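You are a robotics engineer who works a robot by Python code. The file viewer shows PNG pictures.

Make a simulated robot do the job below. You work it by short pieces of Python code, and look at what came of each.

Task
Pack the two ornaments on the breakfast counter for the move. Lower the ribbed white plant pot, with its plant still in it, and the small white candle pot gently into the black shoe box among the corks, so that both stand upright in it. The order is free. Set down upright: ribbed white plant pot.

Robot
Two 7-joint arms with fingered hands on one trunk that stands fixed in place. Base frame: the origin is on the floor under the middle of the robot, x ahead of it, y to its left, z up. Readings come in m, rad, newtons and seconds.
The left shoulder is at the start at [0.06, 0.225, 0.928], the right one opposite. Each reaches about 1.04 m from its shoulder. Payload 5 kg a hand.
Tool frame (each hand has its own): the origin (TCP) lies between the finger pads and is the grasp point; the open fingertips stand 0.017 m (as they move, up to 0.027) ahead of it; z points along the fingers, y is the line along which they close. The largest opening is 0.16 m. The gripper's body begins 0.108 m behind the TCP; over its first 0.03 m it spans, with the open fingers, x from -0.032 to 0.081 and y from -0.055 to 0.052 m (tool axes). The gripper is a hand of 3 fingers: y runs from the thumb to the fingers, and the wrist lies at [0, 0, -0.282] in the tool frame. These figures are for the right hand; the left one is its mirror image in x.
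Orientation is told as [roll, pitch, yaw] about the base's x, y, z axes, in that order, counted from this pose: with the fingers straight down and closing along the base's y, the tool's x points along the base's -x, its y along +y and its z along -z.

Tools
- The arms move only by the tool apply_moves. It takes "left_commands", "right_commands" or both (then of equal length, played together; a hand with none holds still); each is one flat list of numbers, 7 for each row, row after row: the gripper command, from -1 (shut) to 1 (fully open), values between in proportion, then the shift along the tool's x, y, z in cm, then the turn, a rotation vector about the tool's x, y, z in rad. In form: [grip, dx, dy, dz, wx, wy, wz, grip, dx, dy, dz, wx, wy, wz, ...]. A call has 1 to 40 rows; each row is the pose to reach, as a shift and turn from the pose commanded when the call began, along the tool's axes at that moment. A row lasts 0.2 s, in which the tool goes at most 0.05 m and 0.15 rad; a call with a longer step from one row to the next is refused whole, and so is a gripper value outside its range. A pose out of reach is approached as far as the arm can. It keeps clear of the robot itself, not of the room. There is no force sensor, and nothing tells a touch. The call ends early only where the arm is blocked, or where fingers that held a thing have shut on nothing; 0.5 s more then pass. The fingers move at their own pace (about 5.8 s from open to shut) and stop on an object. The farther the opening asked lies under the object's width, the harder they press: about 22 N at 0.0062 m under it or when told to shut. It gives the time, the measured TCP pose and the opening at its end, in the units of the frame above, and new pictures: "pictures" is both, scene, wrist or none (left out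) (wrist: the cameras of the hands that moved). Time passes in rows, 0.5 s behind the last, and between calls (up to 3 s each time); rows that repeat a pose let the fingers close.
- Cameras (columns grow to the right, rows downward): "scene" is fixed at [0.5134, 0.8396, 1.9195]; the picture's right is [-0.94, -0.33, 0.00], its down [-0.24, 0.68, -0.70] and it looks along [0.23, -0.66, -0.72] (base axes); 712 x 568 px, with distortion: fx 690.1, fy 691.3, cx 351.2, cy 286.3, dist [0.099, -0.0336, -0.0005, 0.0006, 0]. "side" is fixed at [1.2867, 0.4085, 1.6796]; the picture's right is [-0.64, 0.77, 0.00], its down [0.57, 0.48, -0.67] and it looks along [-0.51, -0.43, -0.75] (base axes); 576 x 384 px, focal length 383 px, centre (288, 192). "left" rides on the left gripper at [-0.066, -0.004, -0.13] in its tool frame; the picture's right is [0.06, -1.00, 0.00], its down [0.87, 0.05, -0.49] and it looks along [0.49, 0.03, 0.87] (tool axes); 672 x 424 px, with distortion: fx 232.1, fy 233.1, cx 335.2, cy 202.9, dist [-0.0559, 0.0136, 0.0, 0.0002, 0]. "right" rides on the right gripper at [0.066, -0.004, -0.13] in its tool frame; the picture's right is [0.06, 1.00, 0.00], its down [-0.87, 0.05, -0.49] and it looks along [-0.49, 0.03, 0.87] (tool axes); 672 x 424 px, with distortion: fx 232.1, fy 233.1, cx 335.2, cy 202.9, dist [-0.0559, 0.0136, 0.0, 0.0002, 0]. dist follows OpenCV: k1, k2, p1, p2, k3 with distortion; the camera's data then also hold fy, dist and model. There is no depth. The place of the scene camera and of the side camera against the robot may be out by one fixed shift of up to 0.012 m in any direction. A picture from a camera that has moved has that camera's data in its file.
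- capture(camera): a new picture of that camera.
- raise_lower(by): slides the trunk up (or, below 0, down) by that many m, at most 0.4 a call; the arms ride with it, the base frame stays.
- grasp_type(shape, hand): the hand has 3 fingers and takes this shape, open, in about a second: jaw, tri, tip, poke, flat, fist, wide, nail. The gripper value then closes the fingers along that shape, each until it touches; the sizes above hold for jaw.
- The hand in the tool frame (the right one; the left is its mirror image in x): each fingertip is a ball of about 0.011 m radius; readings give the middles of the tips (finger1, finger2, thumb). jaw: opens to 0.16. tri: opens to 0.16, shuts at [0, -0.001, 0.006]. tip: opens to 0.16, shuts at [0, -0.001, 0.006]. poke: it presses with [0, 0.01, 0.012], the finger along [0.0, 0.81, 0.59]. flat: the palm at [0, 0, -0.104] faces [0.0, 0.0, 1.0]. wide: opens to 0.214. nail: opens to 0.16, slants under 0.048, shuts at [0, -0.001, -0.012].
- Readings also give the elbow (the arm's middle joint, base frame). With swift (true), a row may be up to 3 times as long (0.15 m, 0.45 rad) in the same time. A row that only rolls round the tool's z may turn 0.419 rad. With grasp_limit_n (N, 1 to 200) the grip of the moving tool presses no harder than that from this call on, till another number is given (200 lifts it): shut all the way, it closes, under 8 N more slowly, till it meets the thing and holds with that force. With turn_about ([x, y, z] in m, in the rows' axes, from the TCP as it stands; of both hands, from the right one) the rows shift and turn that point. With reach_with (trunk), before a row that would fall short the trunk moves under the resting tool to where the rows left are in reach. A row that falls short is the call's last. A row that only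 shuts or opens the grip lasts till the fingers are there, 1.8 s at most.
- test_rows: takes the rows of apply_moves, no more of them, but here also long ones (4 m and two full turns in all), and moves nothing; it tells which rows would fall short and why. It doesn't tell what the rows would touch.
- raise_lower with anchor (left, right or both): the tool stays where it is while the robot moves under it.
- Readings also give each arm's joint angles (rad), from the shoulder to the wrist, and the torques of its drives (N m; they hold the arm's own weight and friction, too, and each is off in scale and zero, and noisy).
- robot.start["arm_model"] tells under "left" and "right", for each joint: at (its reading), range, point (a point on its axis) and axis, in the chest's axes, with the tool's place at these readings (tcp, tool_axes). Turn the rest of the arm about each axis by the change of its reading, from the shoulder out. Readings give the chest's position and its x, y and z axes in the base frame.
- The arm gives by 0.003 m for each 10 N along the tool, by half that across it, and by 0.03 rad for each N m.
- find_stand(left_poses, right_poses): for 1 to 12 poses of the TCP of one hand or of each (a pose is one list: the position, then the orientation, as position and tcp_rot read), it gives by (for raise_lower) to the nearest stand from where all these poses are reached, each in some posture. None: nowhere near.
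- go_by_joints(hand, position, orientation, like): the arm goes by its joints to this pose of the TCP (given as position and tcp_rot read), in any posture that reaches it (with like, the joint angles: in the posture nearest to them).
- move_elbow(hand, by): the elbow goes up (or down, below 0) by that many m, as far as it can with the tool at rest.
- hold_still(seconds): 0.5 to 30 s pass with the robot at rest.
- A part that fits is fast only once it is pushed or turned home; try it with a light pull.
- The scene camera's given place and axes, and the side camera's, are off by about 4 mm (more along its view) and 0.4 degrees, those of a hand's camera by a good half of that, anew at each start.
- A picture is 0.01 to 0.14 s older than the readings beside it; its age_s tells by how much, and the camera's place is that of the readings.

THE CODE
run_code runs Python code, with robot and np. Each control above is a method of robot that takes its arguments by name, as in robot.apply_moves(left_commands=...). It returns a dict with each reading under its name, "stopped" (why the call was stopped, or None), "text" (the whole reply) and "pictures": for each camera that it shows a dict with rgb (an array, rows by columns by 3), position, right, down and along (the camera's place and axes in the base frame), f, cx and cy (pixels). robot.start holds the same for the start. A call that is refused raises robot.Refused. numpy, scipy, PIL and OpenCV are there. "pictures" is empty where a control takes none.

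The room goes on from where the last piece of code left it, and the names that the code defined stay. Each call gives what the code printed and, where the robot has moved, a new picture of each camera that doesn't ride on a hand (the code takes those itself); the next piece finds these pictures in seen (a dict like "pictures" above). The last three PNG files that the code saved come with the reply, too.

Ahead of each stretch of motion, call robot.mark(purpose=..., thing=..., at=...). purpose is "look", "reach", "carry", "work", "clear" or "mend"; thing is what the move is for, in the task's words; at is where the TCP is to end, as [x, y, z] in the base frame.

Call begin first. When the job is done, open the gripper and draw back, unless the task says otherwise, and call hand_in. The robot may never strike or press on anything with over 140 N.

Request:
begin()

```text
The code runs in /workdir/runs/start0.
time_s: 0.0
left_position: [0.5012, 0.1771, 1.1964]
left_tcp_rot: [0.001, -0.001, 0.0]
left_width: 0.1599
left_shape: jaw
left_fingertips: [[-0.0148, 0.0906, 0.0057], [0.015, 0.0909, 0.0063], [-0.0001, -0.0921, 0.0048]]
left_joint angles: [-0.569, 0.339, -0.14, 0.956, -1.379, 2.623, 0.82]
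left_joint torques: [-6.35, -13.24, 2.41, -7.34, -0.02, 0.02, 0.0]
left_elbow: [0.2023, 0.2687, 1.3029]
right_position: [0.5432, -0.1868, 1.1976]
right_tcp_rot: [0.0, 0.0, 0.001]
right_width: 0.16
right_shape: jaw
right_fingertips: [[0.0143, 0.0902, 0.0067], [-0.015, 0.0901, 0.0071], [-0.001, -0.0924, 0.0052]]
right_joint angles: [-0.56, 0.48, -0.274, 0.723, -1.494, 2.822, -2.62]
right_joint torques: [-6.51, -15.52, 1.33, -7.36, -0.04, 0.04, 0.02]
right_elbow: [0.2509, -0.2381, 1.2826]
trunk travel left (down, up): [-0.316, 0.274]
chest position: [-0.0002, 0.0002, 0.9276]
chest axes: [[1.0, -0.0002, -0.0001], [0.0002, 1.0, 0.0], [0.0001, 0.0, 1.0]]
at 0 s; pictures: scene, side
```

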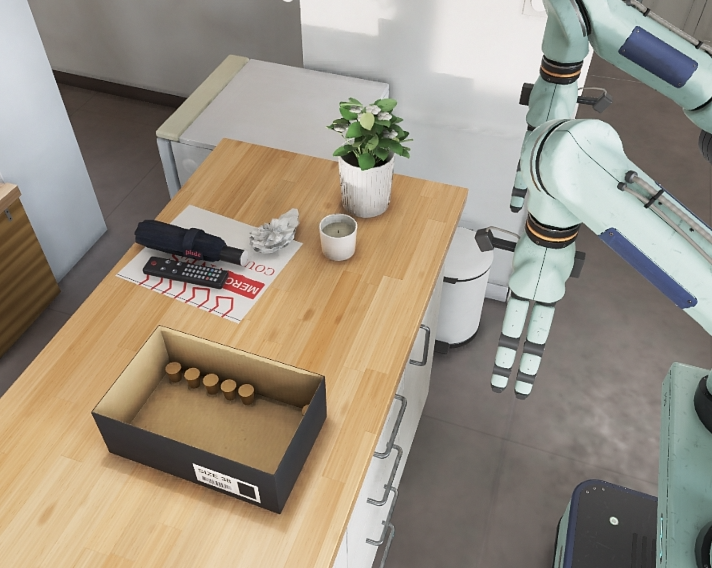

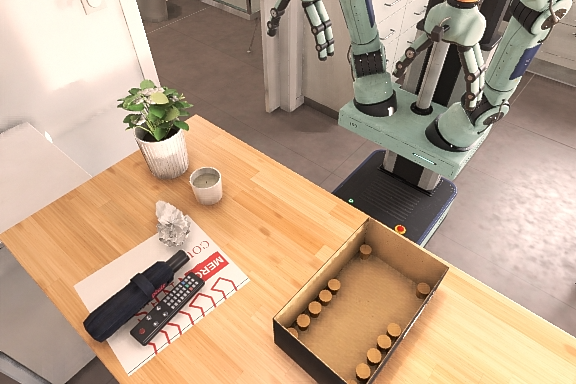

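```python
from PIL import Image
import cv2
print(robot.start.keys())
P={}
for c in ['scene','side','left','right']:
    r=robot.capture(camera=c)
    P[c]=r['pictures'][c]
    print(c,{k:v for k,v in P[c].items() if k!='rgb'})
    Image.fromarray(P[c]['rgb']).save(f'{c}0.png')
print(robot.start['arm_model'])
def crop(p,box,s,name):
    im=Image.fromarray(p['rgb']).crop(box); im=im.resize((im.width*s,im.height*s),Image.BICUBIC); im.save(name)
crop(P['scene'],(290,80,440,280),6,'a.png')
crop(P['side'],(100,65,250,225),7,'b.png')
```

```text
dict_keys(['stopped', 'text', 'time_s', 'left_position', 'left_tcp_rot', 'left_width', 'left_shape', 'left_fingertips', 'left_joint angles', 'left_joint torques', 'left_elbow', 'right_position', 'right_tcp_rot', 'right_width', 'right_shape', 'right_fingertips', 'right_joint angles', 'right_joint torques', 'right_elbow', 'trunk travel left (down, up)', 'chest position', 'chest axes', 'pictures', 'arm_model'])
scene {'position': array([0.5134, 0.8396, 1.9195]), 'right': array([-0.9444, -0.3288,  0.    ]), 'down': array([-0.2359,  0.6774, -0.6968]), 'along': array([ 0.2291, -0.658 , -0.7173]), 'f': 690.1, 'cx': 351.2, 'cy': 286.3, 'fy': 691.3, 'dist': array([ 0.099 , -0.0336, -0.0005,  0.0006,  0.    ]), 'model': 'radial', 'age_s': 0.072}
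side {'position': array([1.2867, 0.4085, 1.6796]), 'right': array([-0.6425,  0.7663,  0.    ]), 'down': array([ 0.5714,  0.4792, -0.6662]), 'along': array([-0.5105, -0.4281, -0.7457]), 'f': 382.8, 'cx': 288.0, 'cy': 192.0, 'age_s': 0.075}
left {'position': array([0.5681, 0.1737, 1.3262]), 'right': array([-6.18e-02, -9.98e-01,  2.00e-04]), 'down': array([-0.869 ,  0.0539,  0.4918]), 'along': array([-0.4909,  0.0303, -0.8707]), 'f': 232.1, 'cx': 335.2, 'cy': 202.9, 'fy': 233.1, 'dist': array([-0.0559,  0.0136,  0.    ,  0.0002,  0.    ]), 'model': 'radial', 'age_s': 0.031}
right {'position': array([ 0.4769, -0.1914,  1.3281]), 'right': array([-6.210e-02,  9.981e-01, -7.000e-04]), 'down': array([0.8689, 0.0544, 0.4921]), 'along': array([ 0.4911,  0.0299, -0.8706]), 'f': 232.1, 'cx': 335.2, 'cy': 202.9, 'fy': 233.1, 'dist': array([-0.0559,  0.0136,  0.    ,  0.0002,  0.    ]), 'model': 'radial', 'age_s': 0.021}
{'left': {'at': [-0.56968, 0.33859, -0.13928, 0.95731, -1.37933, 2.62358, 0.821], 'range': [[-2.25147, 2.25147], [-1.46608, 2.05949], [-2.56563, 2.56563], [0.03491, 2.56563], [-2.86234, 2.86234], [-2.86234, 2.86234], [-3.00197, 3.00197]], 'point': [[0.0599, 0.1663, -0.1603], [0.0599, 0.2248, 0.0001], [0.0936, 0.2435, 0.1143], [0.2058, 0.2686, 0.3738], [0.2932, 0.2503, 0.4533], [0.5011, 0.1781, 0.5497], [0.5011, 0.1781, 0.4797]], 'axis': [[-0.0001, 0.3429, 0.9394], [0.5394, 0.791, -0.2887], [-0.2796, -0.1551, -0.9475], [0.424, 0.8655, -0.2668], [-0.8653, 0.3002, -0.4014], [-0.5902, 0.6338, 0.5001], [-0.0001, 0.0001, 1.0]], 'slides': [False, False, False, False, False, False, False], 'tcp': [0.5011, 0.1781, 0.268], 'tool_axes': [[-1.0, 0.0001, -0.0001], [0.0001, 1.0, -0.0001], [0.0001, -0.0001, -1.0]]}, 'right': {'at': [-0.5599, 0.48049, -0.27437, 0.72239, -1.49313, 2.8222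, -2.61991], 'range': [[-2.25147, 2.25147], [-1.46608, 2.05949], [-2.56563, 2.56563], [0.03491, 2.56563], [-2.86234, 2.86234], [-2.86234, 2.86234], [-3.00197, 3.00197]], 'point': [[0.0599, -0.1663, -0.1603], [0.0599, -0.2248, 0.0001], [0.1071, -0.2337, 0.1106], [0.251, -0.2402, 0.3552], [0.3338, -0.2318, 0.4411], [0.5421, -0.1875, 0.5522], [0.5422, -0.1874, 0.4822]], 'axis': [[0.0001, 0.3429, -0.9394], [-0.5311, 0.796, 0.2905], [0.3916, -0.0735, 0.9172], [-0.3076, 0.929, 0.2058], [0.8672, 0.1847, 0.4625], [0.7512, 0.4316, -0.4994], [0.0008, 0.0004, -1.0]], 'slides': [False, False, False, False, False, False, False], 'tcp': [0.5424, -0.1874, 0.2705], 'tool_axes': [[-1.0, 0.0003, -0.0008], [0.0003, 1.0, 0.0004], [0.0008, 0.0004, -1.0]]}}
at 0 s; pictures: right0.png, a.png, b.png
```

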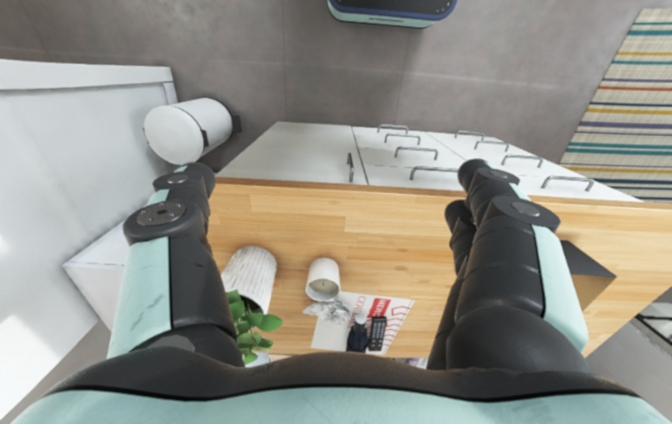

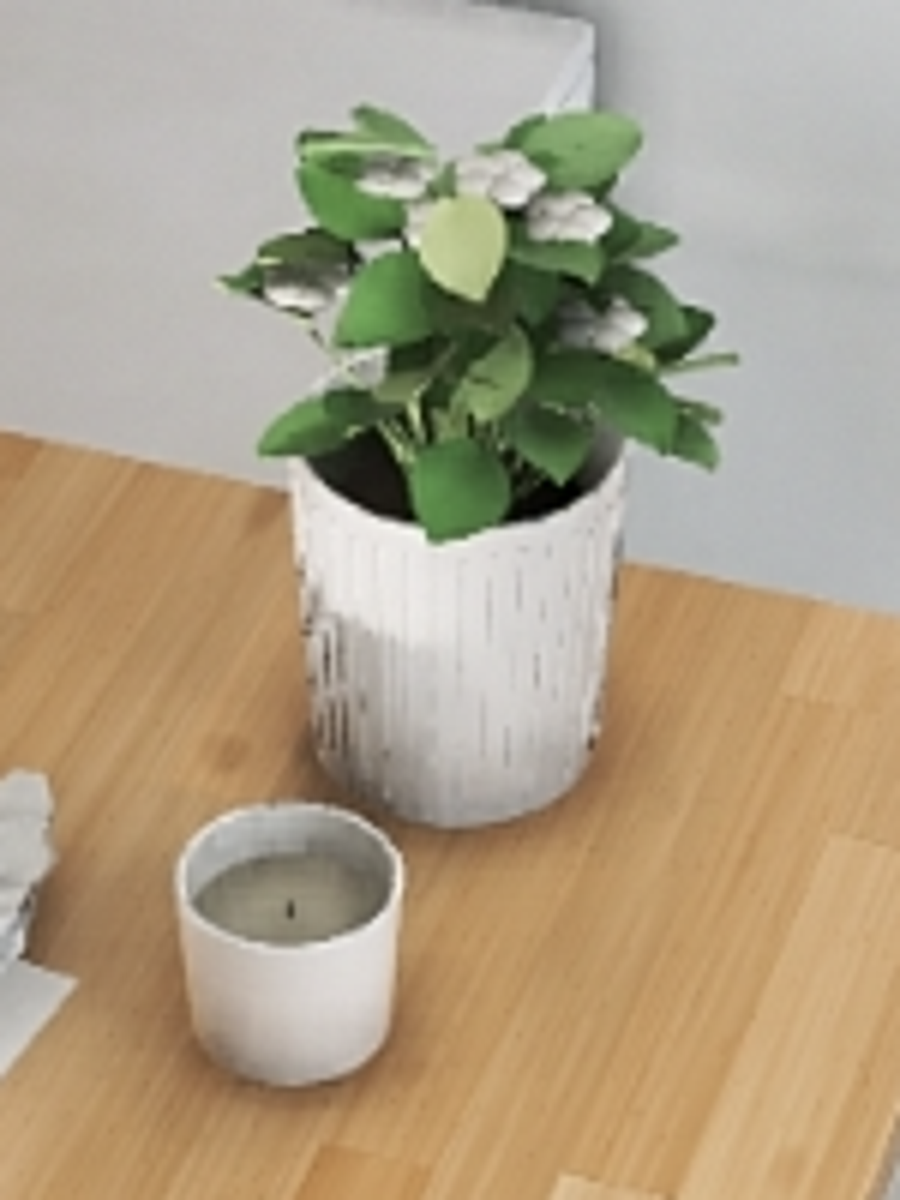

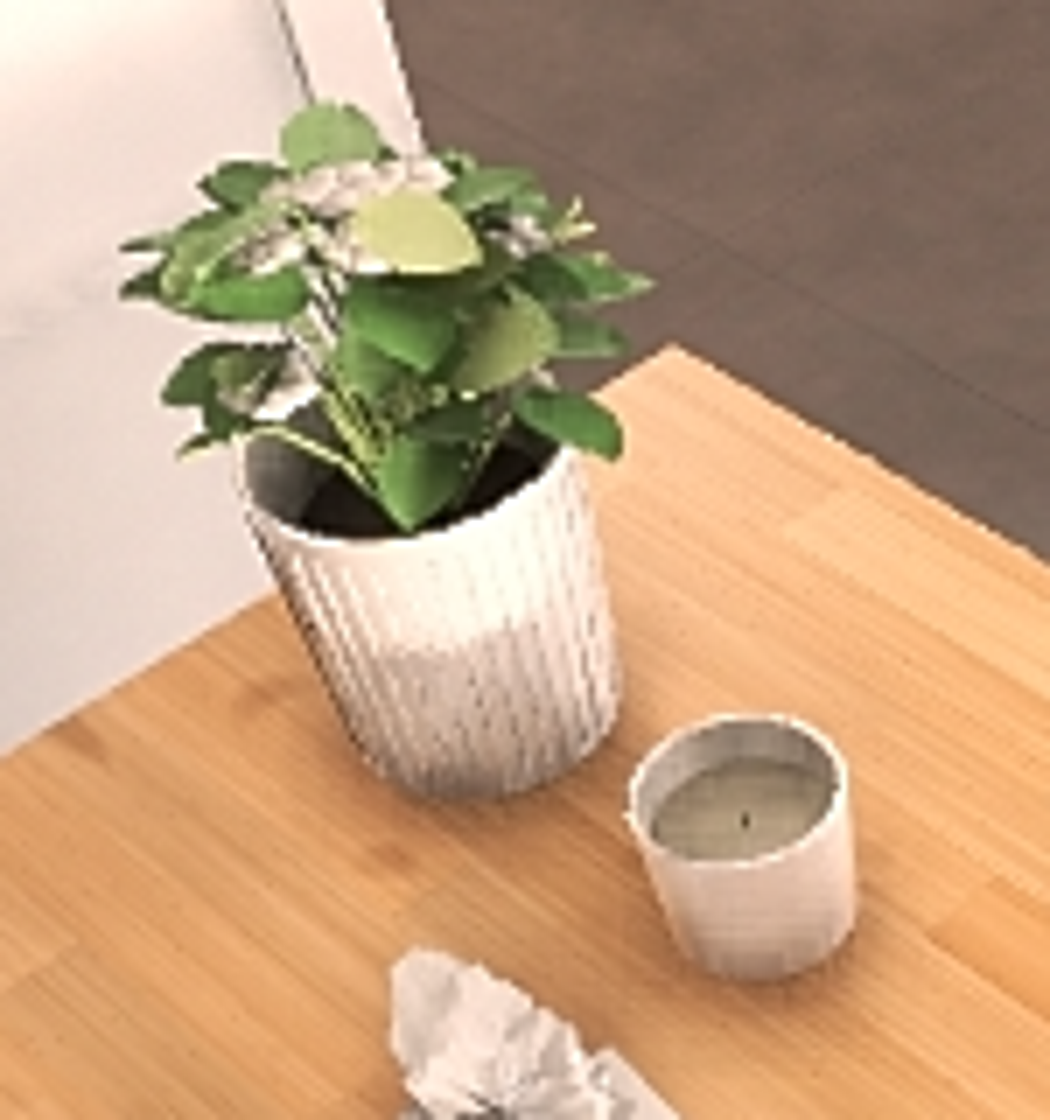

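```python
crop(P['scene'],(80,310,340,530),4,'a.png')
crop(P['side'],(260,205,460,384),5,'b.png')
crop(P['left'],(0,0,672,424),2,'c.png')
```

```text
at 0 s; pictures: a.png, b.png, c.png
```

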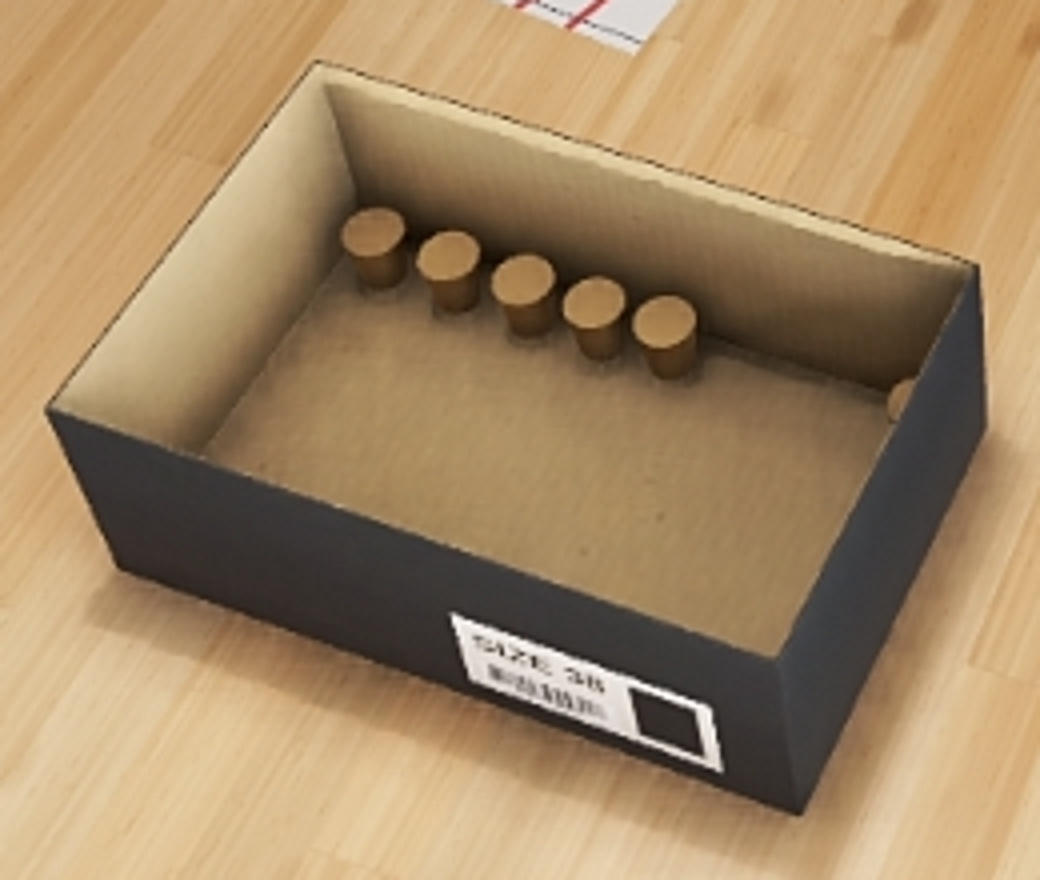

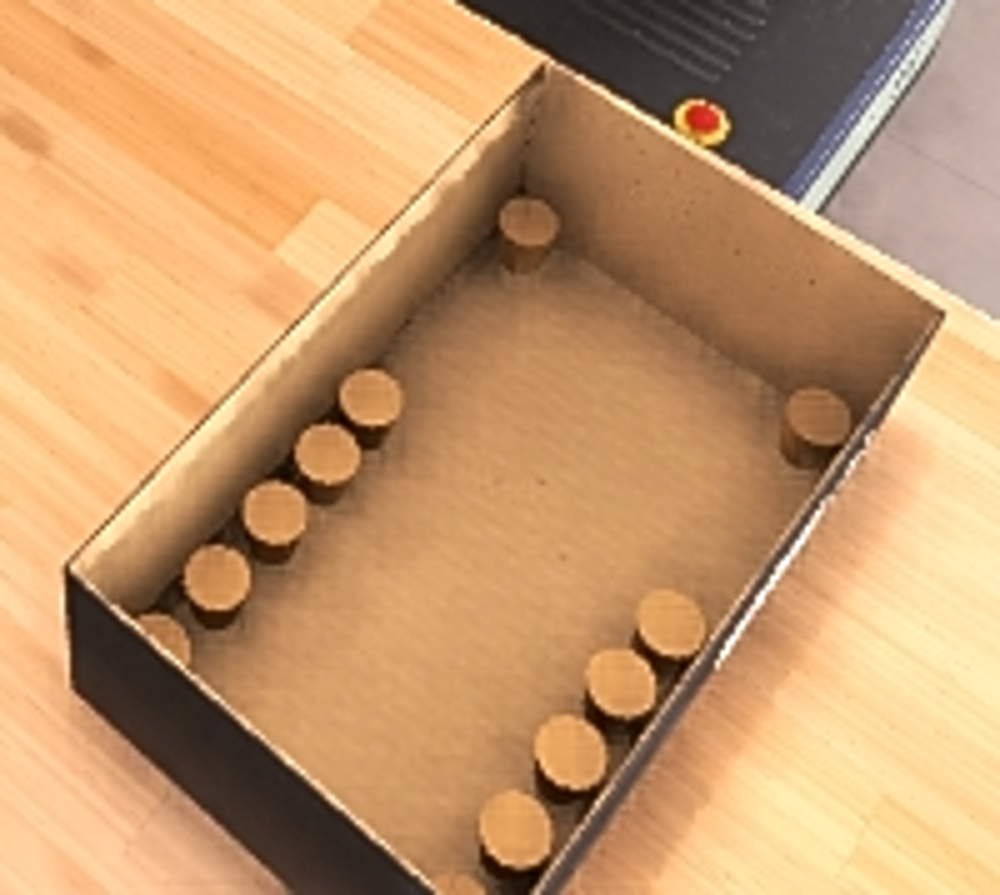

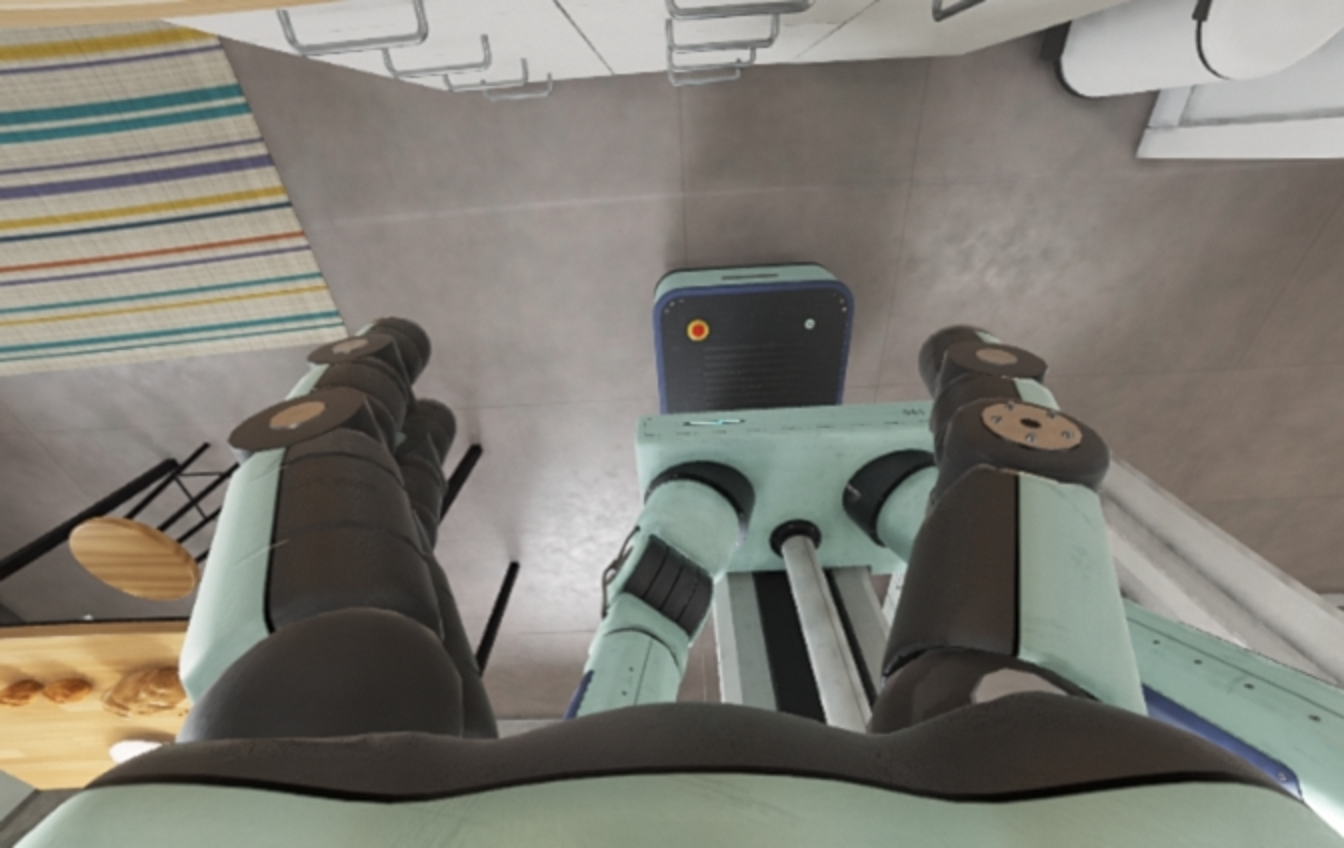

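```python
np.set_printoptions(precision=4,suppress=True)
def Kd(p):
    K=np.array([[p['f'],0,p['cx']],[0,p.get('fy',p['f']),p['cy']],[0,0,1.]])
    return K,np.array(p.get('dist',np.zeros(5)),float)
def Rm(p): return np.array([p['right'],p['down'],p['along']])
def ray(p,uv):
    K,d=Kd(p)
    n=cv2.undistortPoints(np.array([[uv]],float),K,d)[0,0]
    v=Rm(p).T@np.array([n[0],n[1],1]); return np.array(p['position']),v/np.linalg.norm(v)
def proj(p,X):
    K,d=Kd(p); X=np.atleast_2d(X).astype(float)
    c=(X-p['position'])@Rm(p).T
    return cv2.projectPoints(c,np.zeros(3),np.zeros(3),K,d)[0][:,0]
def tri(*obs):
    A=np.zeros((3,3));b=np.zeros(3);rs=[]
    for p,uv in obs:
        o,v=ray(p,uv);M=np.eye(3)-np.outer(v,v);A+=M;b+=M@o;rs.append((o,M))
    X=np.linalg.solve(A,b)
    return X,[round(float(np.linalg.norm(M@(X-o))),4) for o,M in rs]
def onz(p,uv,z):
    o,v=ray(p,uv);return o+v*(z-o[2])/v[2]
sc=lambda u,v:(80+u/4-.5,310+v/4-.5)
sd=lambda u,v:(260+u/5-.5,205+v/5-.5)
S,D=P['scene'],P['side']
for n,a,b in [('far right top',sc(316,61),sd(67,567)),('near right top',sc(978,265),sd(548,62)),('near left top',sc(779,659),sd(945,315)),
  ('cork5',sc(665,320),sd(371,397)),('cork4',sc(594,301),sd(328,453)),('cork3',sc(523,278),sd(275,511)),('cork2',sc(449,255),sd(217,577)),
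  ('spot',sc(660,517),sd(542,482)),('spot2',sc(585,551),sd(564,556))]:
    print(n,*tri((S,a),(D,b)))
sc2=lambda u,v:(290+u/6-.5,80+v/6-.5)
sd2=lambda u,v:(100+u/7-.5,65+v/7-.5)
print('wick',*tri((S,sc2(291,912)),(D,sd2(745,822))))
print('candle rim c',*tri((S,sc2(290,876)),(D,sd2(740,790))))
print('knot',*tri((S,sc2(232,748)),(D,sd2(398,855))))
print('corner',*tri((S,(467.5,188)),(D,sd2(672,343))))
```

```text
far right top [1.0838 0.2045 1.017 ] [0.0026, 0.0026]
near right top [0.7766 0.2138 1.0171] [0.0023, 0.0023]
near left top [0.7825 0.4003 1.0158] [0.0012, 0.0012]
cork5 [0.918  0.2286 0.935 ] [0.0024, 0.0024]
cork4 [0.9511 0.23   0.9357] [0.0024, 0.0024]
cork3 [0.9859 0.2287 0.9356] [0.0025, 0.0025]
cork2 [1.0228 0.2276 0.9347] [0.0024, 0.0024]
spot [0.8888 0.3017 0.905 ] [0.0026, 0.0026]
spot2 [0.9112 0.3264 0.9049] [0.0024, 0.0024]
wick [ 0.9013 -0.1919  0.9539] [0.002, 0.002]
candle rim c [ 0.901  -0.1908  0.9715] [0.002, 0.002]
knot [ 0.9745 -0.3239  0.9058] [0.0011, 0.0011]
corner [ 0.6849 -0.4965  0.9012] [0.0029, 0.0029]
at 0 s; pictures: none, as the robot has not moved
```

```python
from scipy.optimize import least_squares
def circ(c,r,z,n=720):
    t=np.linspace(0,2*np.pi,n);return np.c_[c[0]+r*np.cos(t),c[1]+r*np.sin(t),np.full(n,z)]
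def fitc(obs,x0,fixz=None):
    def res(x):
        z=x[3] if fixz is None else fixz
        return np.array([np.linalg.norm(onz(p,uv,z)[:2]-x[:2])-x[2] for p,uv in obs])
    s=least_squares(res,x0);return s.x,np.abs(s.fun).max()
o=[(S,sc2(*q)) for q in [(177,878),(190,838),(230,811),(290,801),(345,810),(390,842),(404,878),(385,918),(345,943),(290,952),(235,943),(195,916)]]+\
  [(D,sd2(*q)) for q in [(628,808),(645,762),(690,727),(750,713),(805,720),(840,748),(850,780),(830,822),(790,853),(735,868),(680,863),(642,840)]]
print('candle rim',fitc(o,[.9,-.19,.04,.97]))
o=[(S,sc2(*q)) for q in [(203,1045),(240,1075),(292,1087),(340,1078),(380,1050)]]+[(D,sd2(*q)) for q in [(690,955),(720,973),(760,980),(810,965),(848,930)]]
print('candle base',fitc(o,[.9,-.19,.04,.9]),fitc(o,[.9,-.19,.04],.902))
o=[(S,sc2(*q)) for q in [(289,462),(305,487),(345,512),(400,527),(510,530),(560,515),(600,490),(624,460)]]+[(D,sd2(*q)) for q in [(236,470),(246,505),(285,533),(340,545),(400,542),(470,522),(525,490),(565,452),(252,428)]]
print('pot rim',fitc(o,[.9,-.35,.055,1.03]))
o=[(S,sc2(*q)) for q in [(322,765),(350,798),(400,820),(455,828),(520,818),(570,790),(595,755)]]+[(D,sd2(*q)) for q in [(365,765),(400,790),(460,800),(520,790),(575,762),(612,725)]]
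print('pot base',fitc(o,[.9,-.35,.05,.9]),fitc(o,[.9,-.35,.05],.902))
for n,q in [('fl top',sc(47,410))]: print(n,onz(S,q,1.016))
for n,q in [('fl bot',sc(118,568)),('nl bot',sc(801,816)),('nr bot',sc(988,428))]: print(n,onz(S,q,.902))
print('fr bot',onz(D,sd(73,692),.902))
for q in [(529,221),(818,416),(670,623),(620,683),(570,751),(515,829),(160,640),(371,397),(217,577)]: print(onz(D,sd(*q),.935))
crop(P['right'],(200,220,400,380),6,'c.png')
```

```text
candle rim (array([ 0.9003, -0.1912,  0.04  ,  0.9716]), np.float64(0.003403086640298973))
candle base (array([ 0.8997, -0.1923,  0.0336,  0.9008]), np.float64(0.0038896284968648713)) (array([ 0.8996, -0.1918,  0.0341]), np.float64(0.003863962600962903))
pot rim (array([ 0.8971, -0.3615,  0.0628,  1.0457]), np.float64(0.0062308175929089785))
pot base (array([ 0.8964, -0.367 ,  0.0542,  0.9   ]), np.float64(0.00469531875685484)) (array([ 0.8963, -0.3657,  0.0549]), np.float64(0.004908218561366237))
fl top [1.0899 0.3948 1.016 ]
fl bot [1.0907 0.3952 0.902 ]
nl bot [0.782  0.4042 0.902 ]
nr bot [0.7756 0.2168 0.902 ]
fr bot [1.0847 0.2026 0.902 ]
[0.7967 0.23   0.935 ]
[0.8015 0.3776 0.935 ]
[0.9214 0.3742 0.935 ]
[0.9547 0.3713 0.935 ]
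[0.9891 0.3699 0.935 ]
[1.0262 0.3692 0.935 ]
[1.0561 0.2241 0.935 ]
[0.9167 0.2263 0.935 ]
[1.0217 0.2254 0.935 ]
at 0 s; pictures: c.png
```

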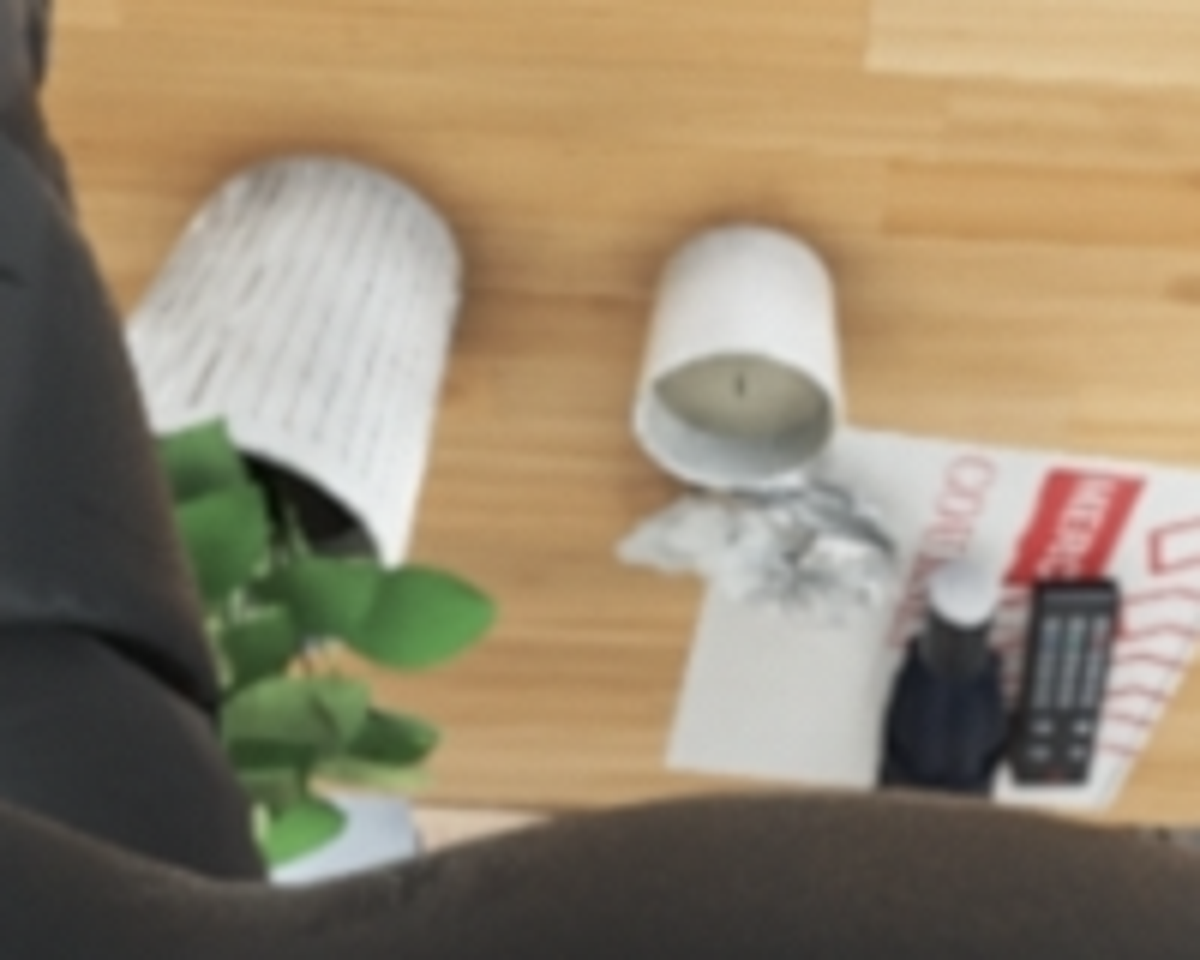

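```python
from scipy.spatial.transform import Rotation as Ro
from PIL import ImageDraw
R0=np.diag([-1.,1,-1])
def Rt(rpy): return Ro.from_euler('xyz',rpy).as_matrix()@R0
def rpy(R): return Ro.from_matrix(R@R0.T).as_euler('xyz')
def tips(r,h): return np.array(r[h+'_position'])+np.array(r[h+'_fingertips'])@Rt(r[h+'_tcp_rot']).T
def over(p,box,s,name,pts=(),lines=(),ret=False):
    im=Image.fromarray(p['rgb']).crop(box); im=im.resize((im.width*s,im.height*s),Image.BICUBIC)
    d=ImageDraw.Draw(im)
    f=lambda X:(proj(p,X)+.5-np.array(box[:2]))*s
    for X in pts:
        for u,v in f(X): d.ellipse([u-3,v-3,u+3,v+3],outline='red',width=2)
    for L in lines: d.line([tuple(q) for q in f(L)],fill=(0,80,255),width=1)
    im.save(name)
st=robot.start
T=[tips(st,'left'),tips(st,'right')]
over(S,(470,160,600,410),5,'a.png',T)
over(D,(255,0,355,70),10,'b.png',T)
over(D,(380,0,500,125),8,'c.png',T)
```

```text
at 0 s; pictures: a.png, b.png, c.png
```

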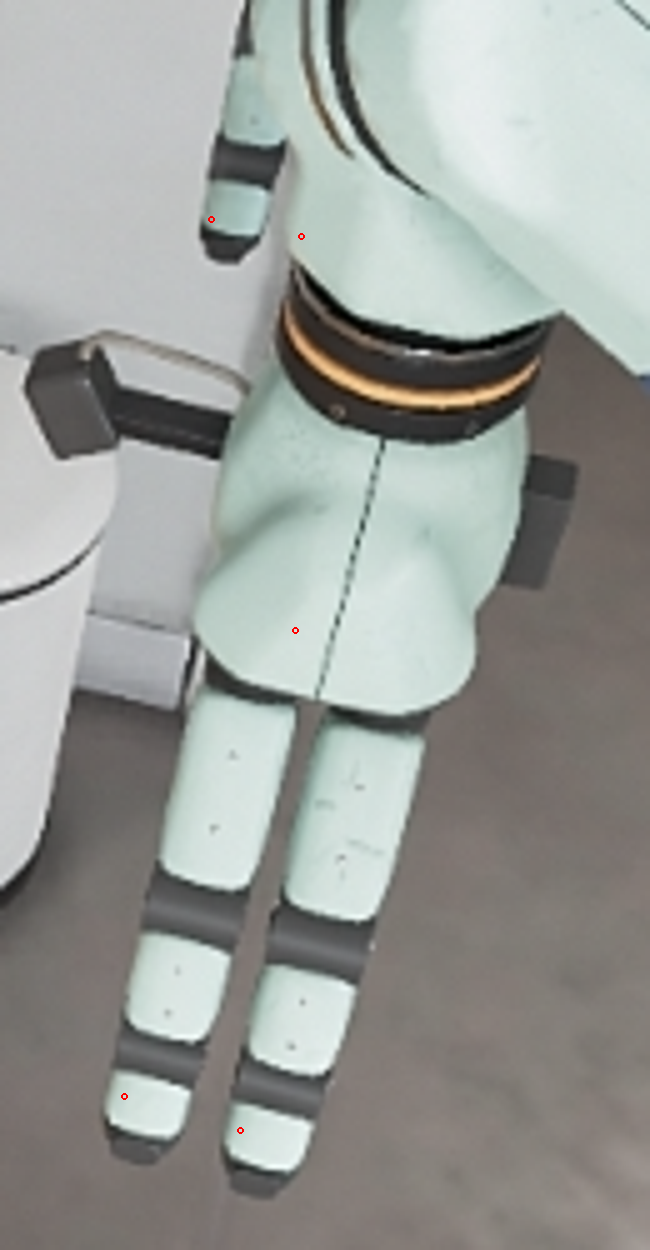

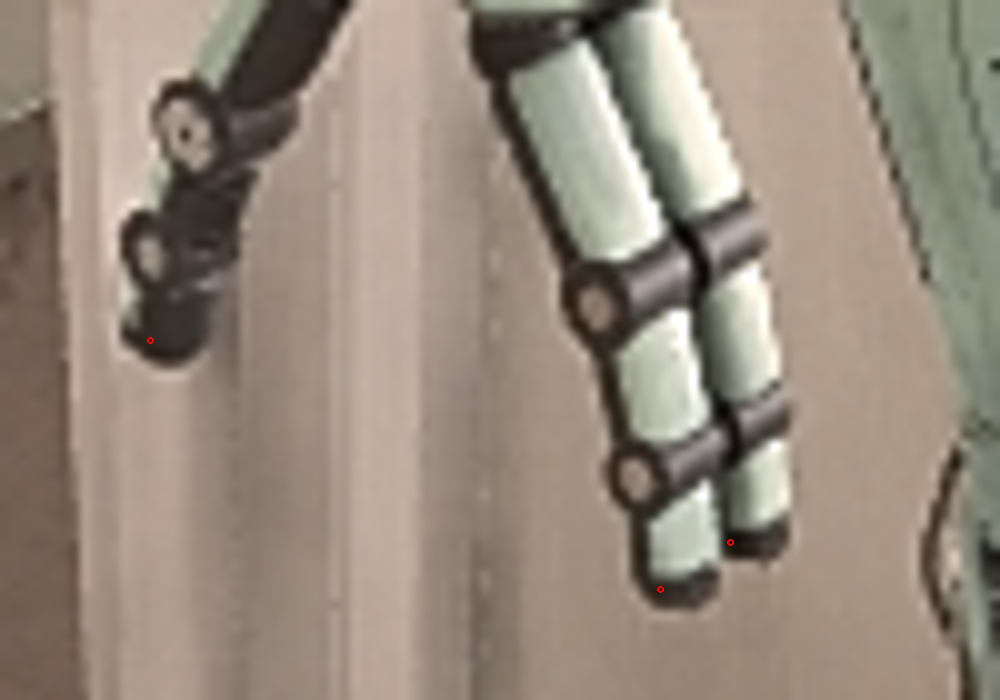

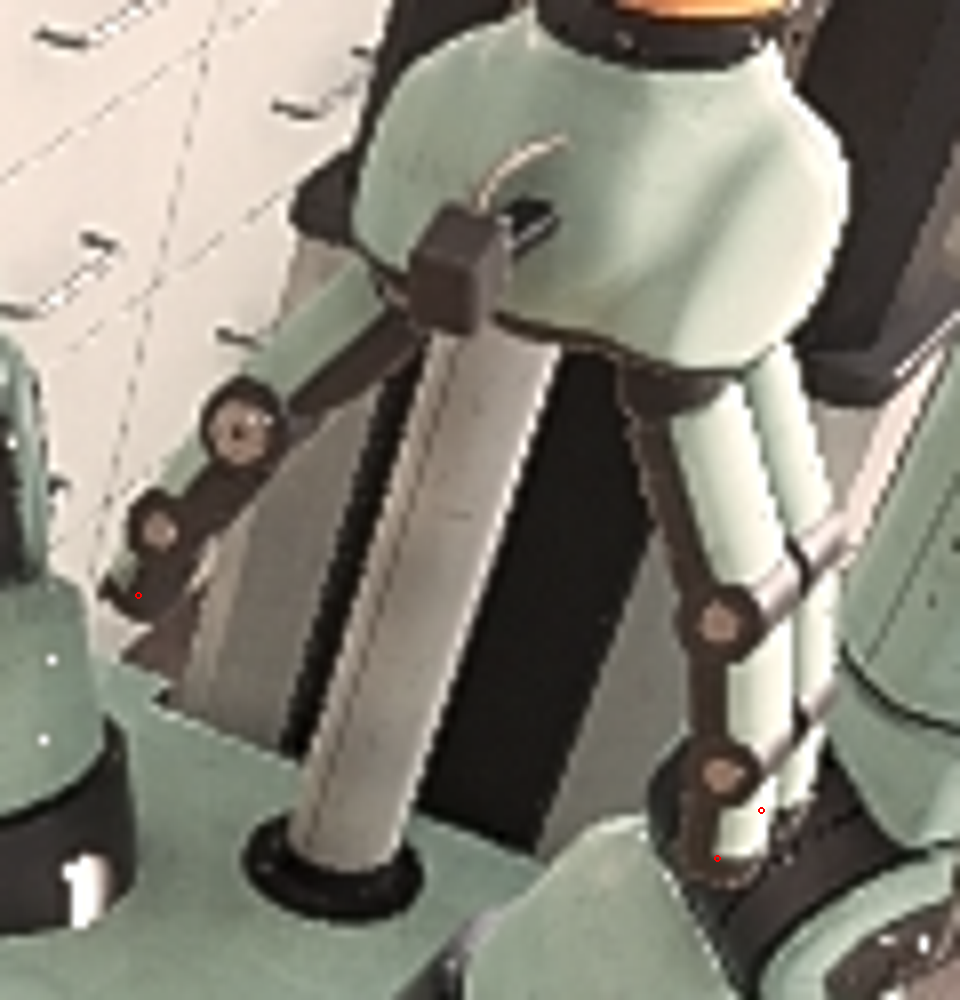

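```python
crop(S,(105,190,315,330),6,'a.png')
crop(D,(65,190,260,384),6,'b.png')
crop(P['right'],(290,245,430,365),9,'c.png')
```

```text
at 0 s; pictures: a.png, b.png, c.png
```

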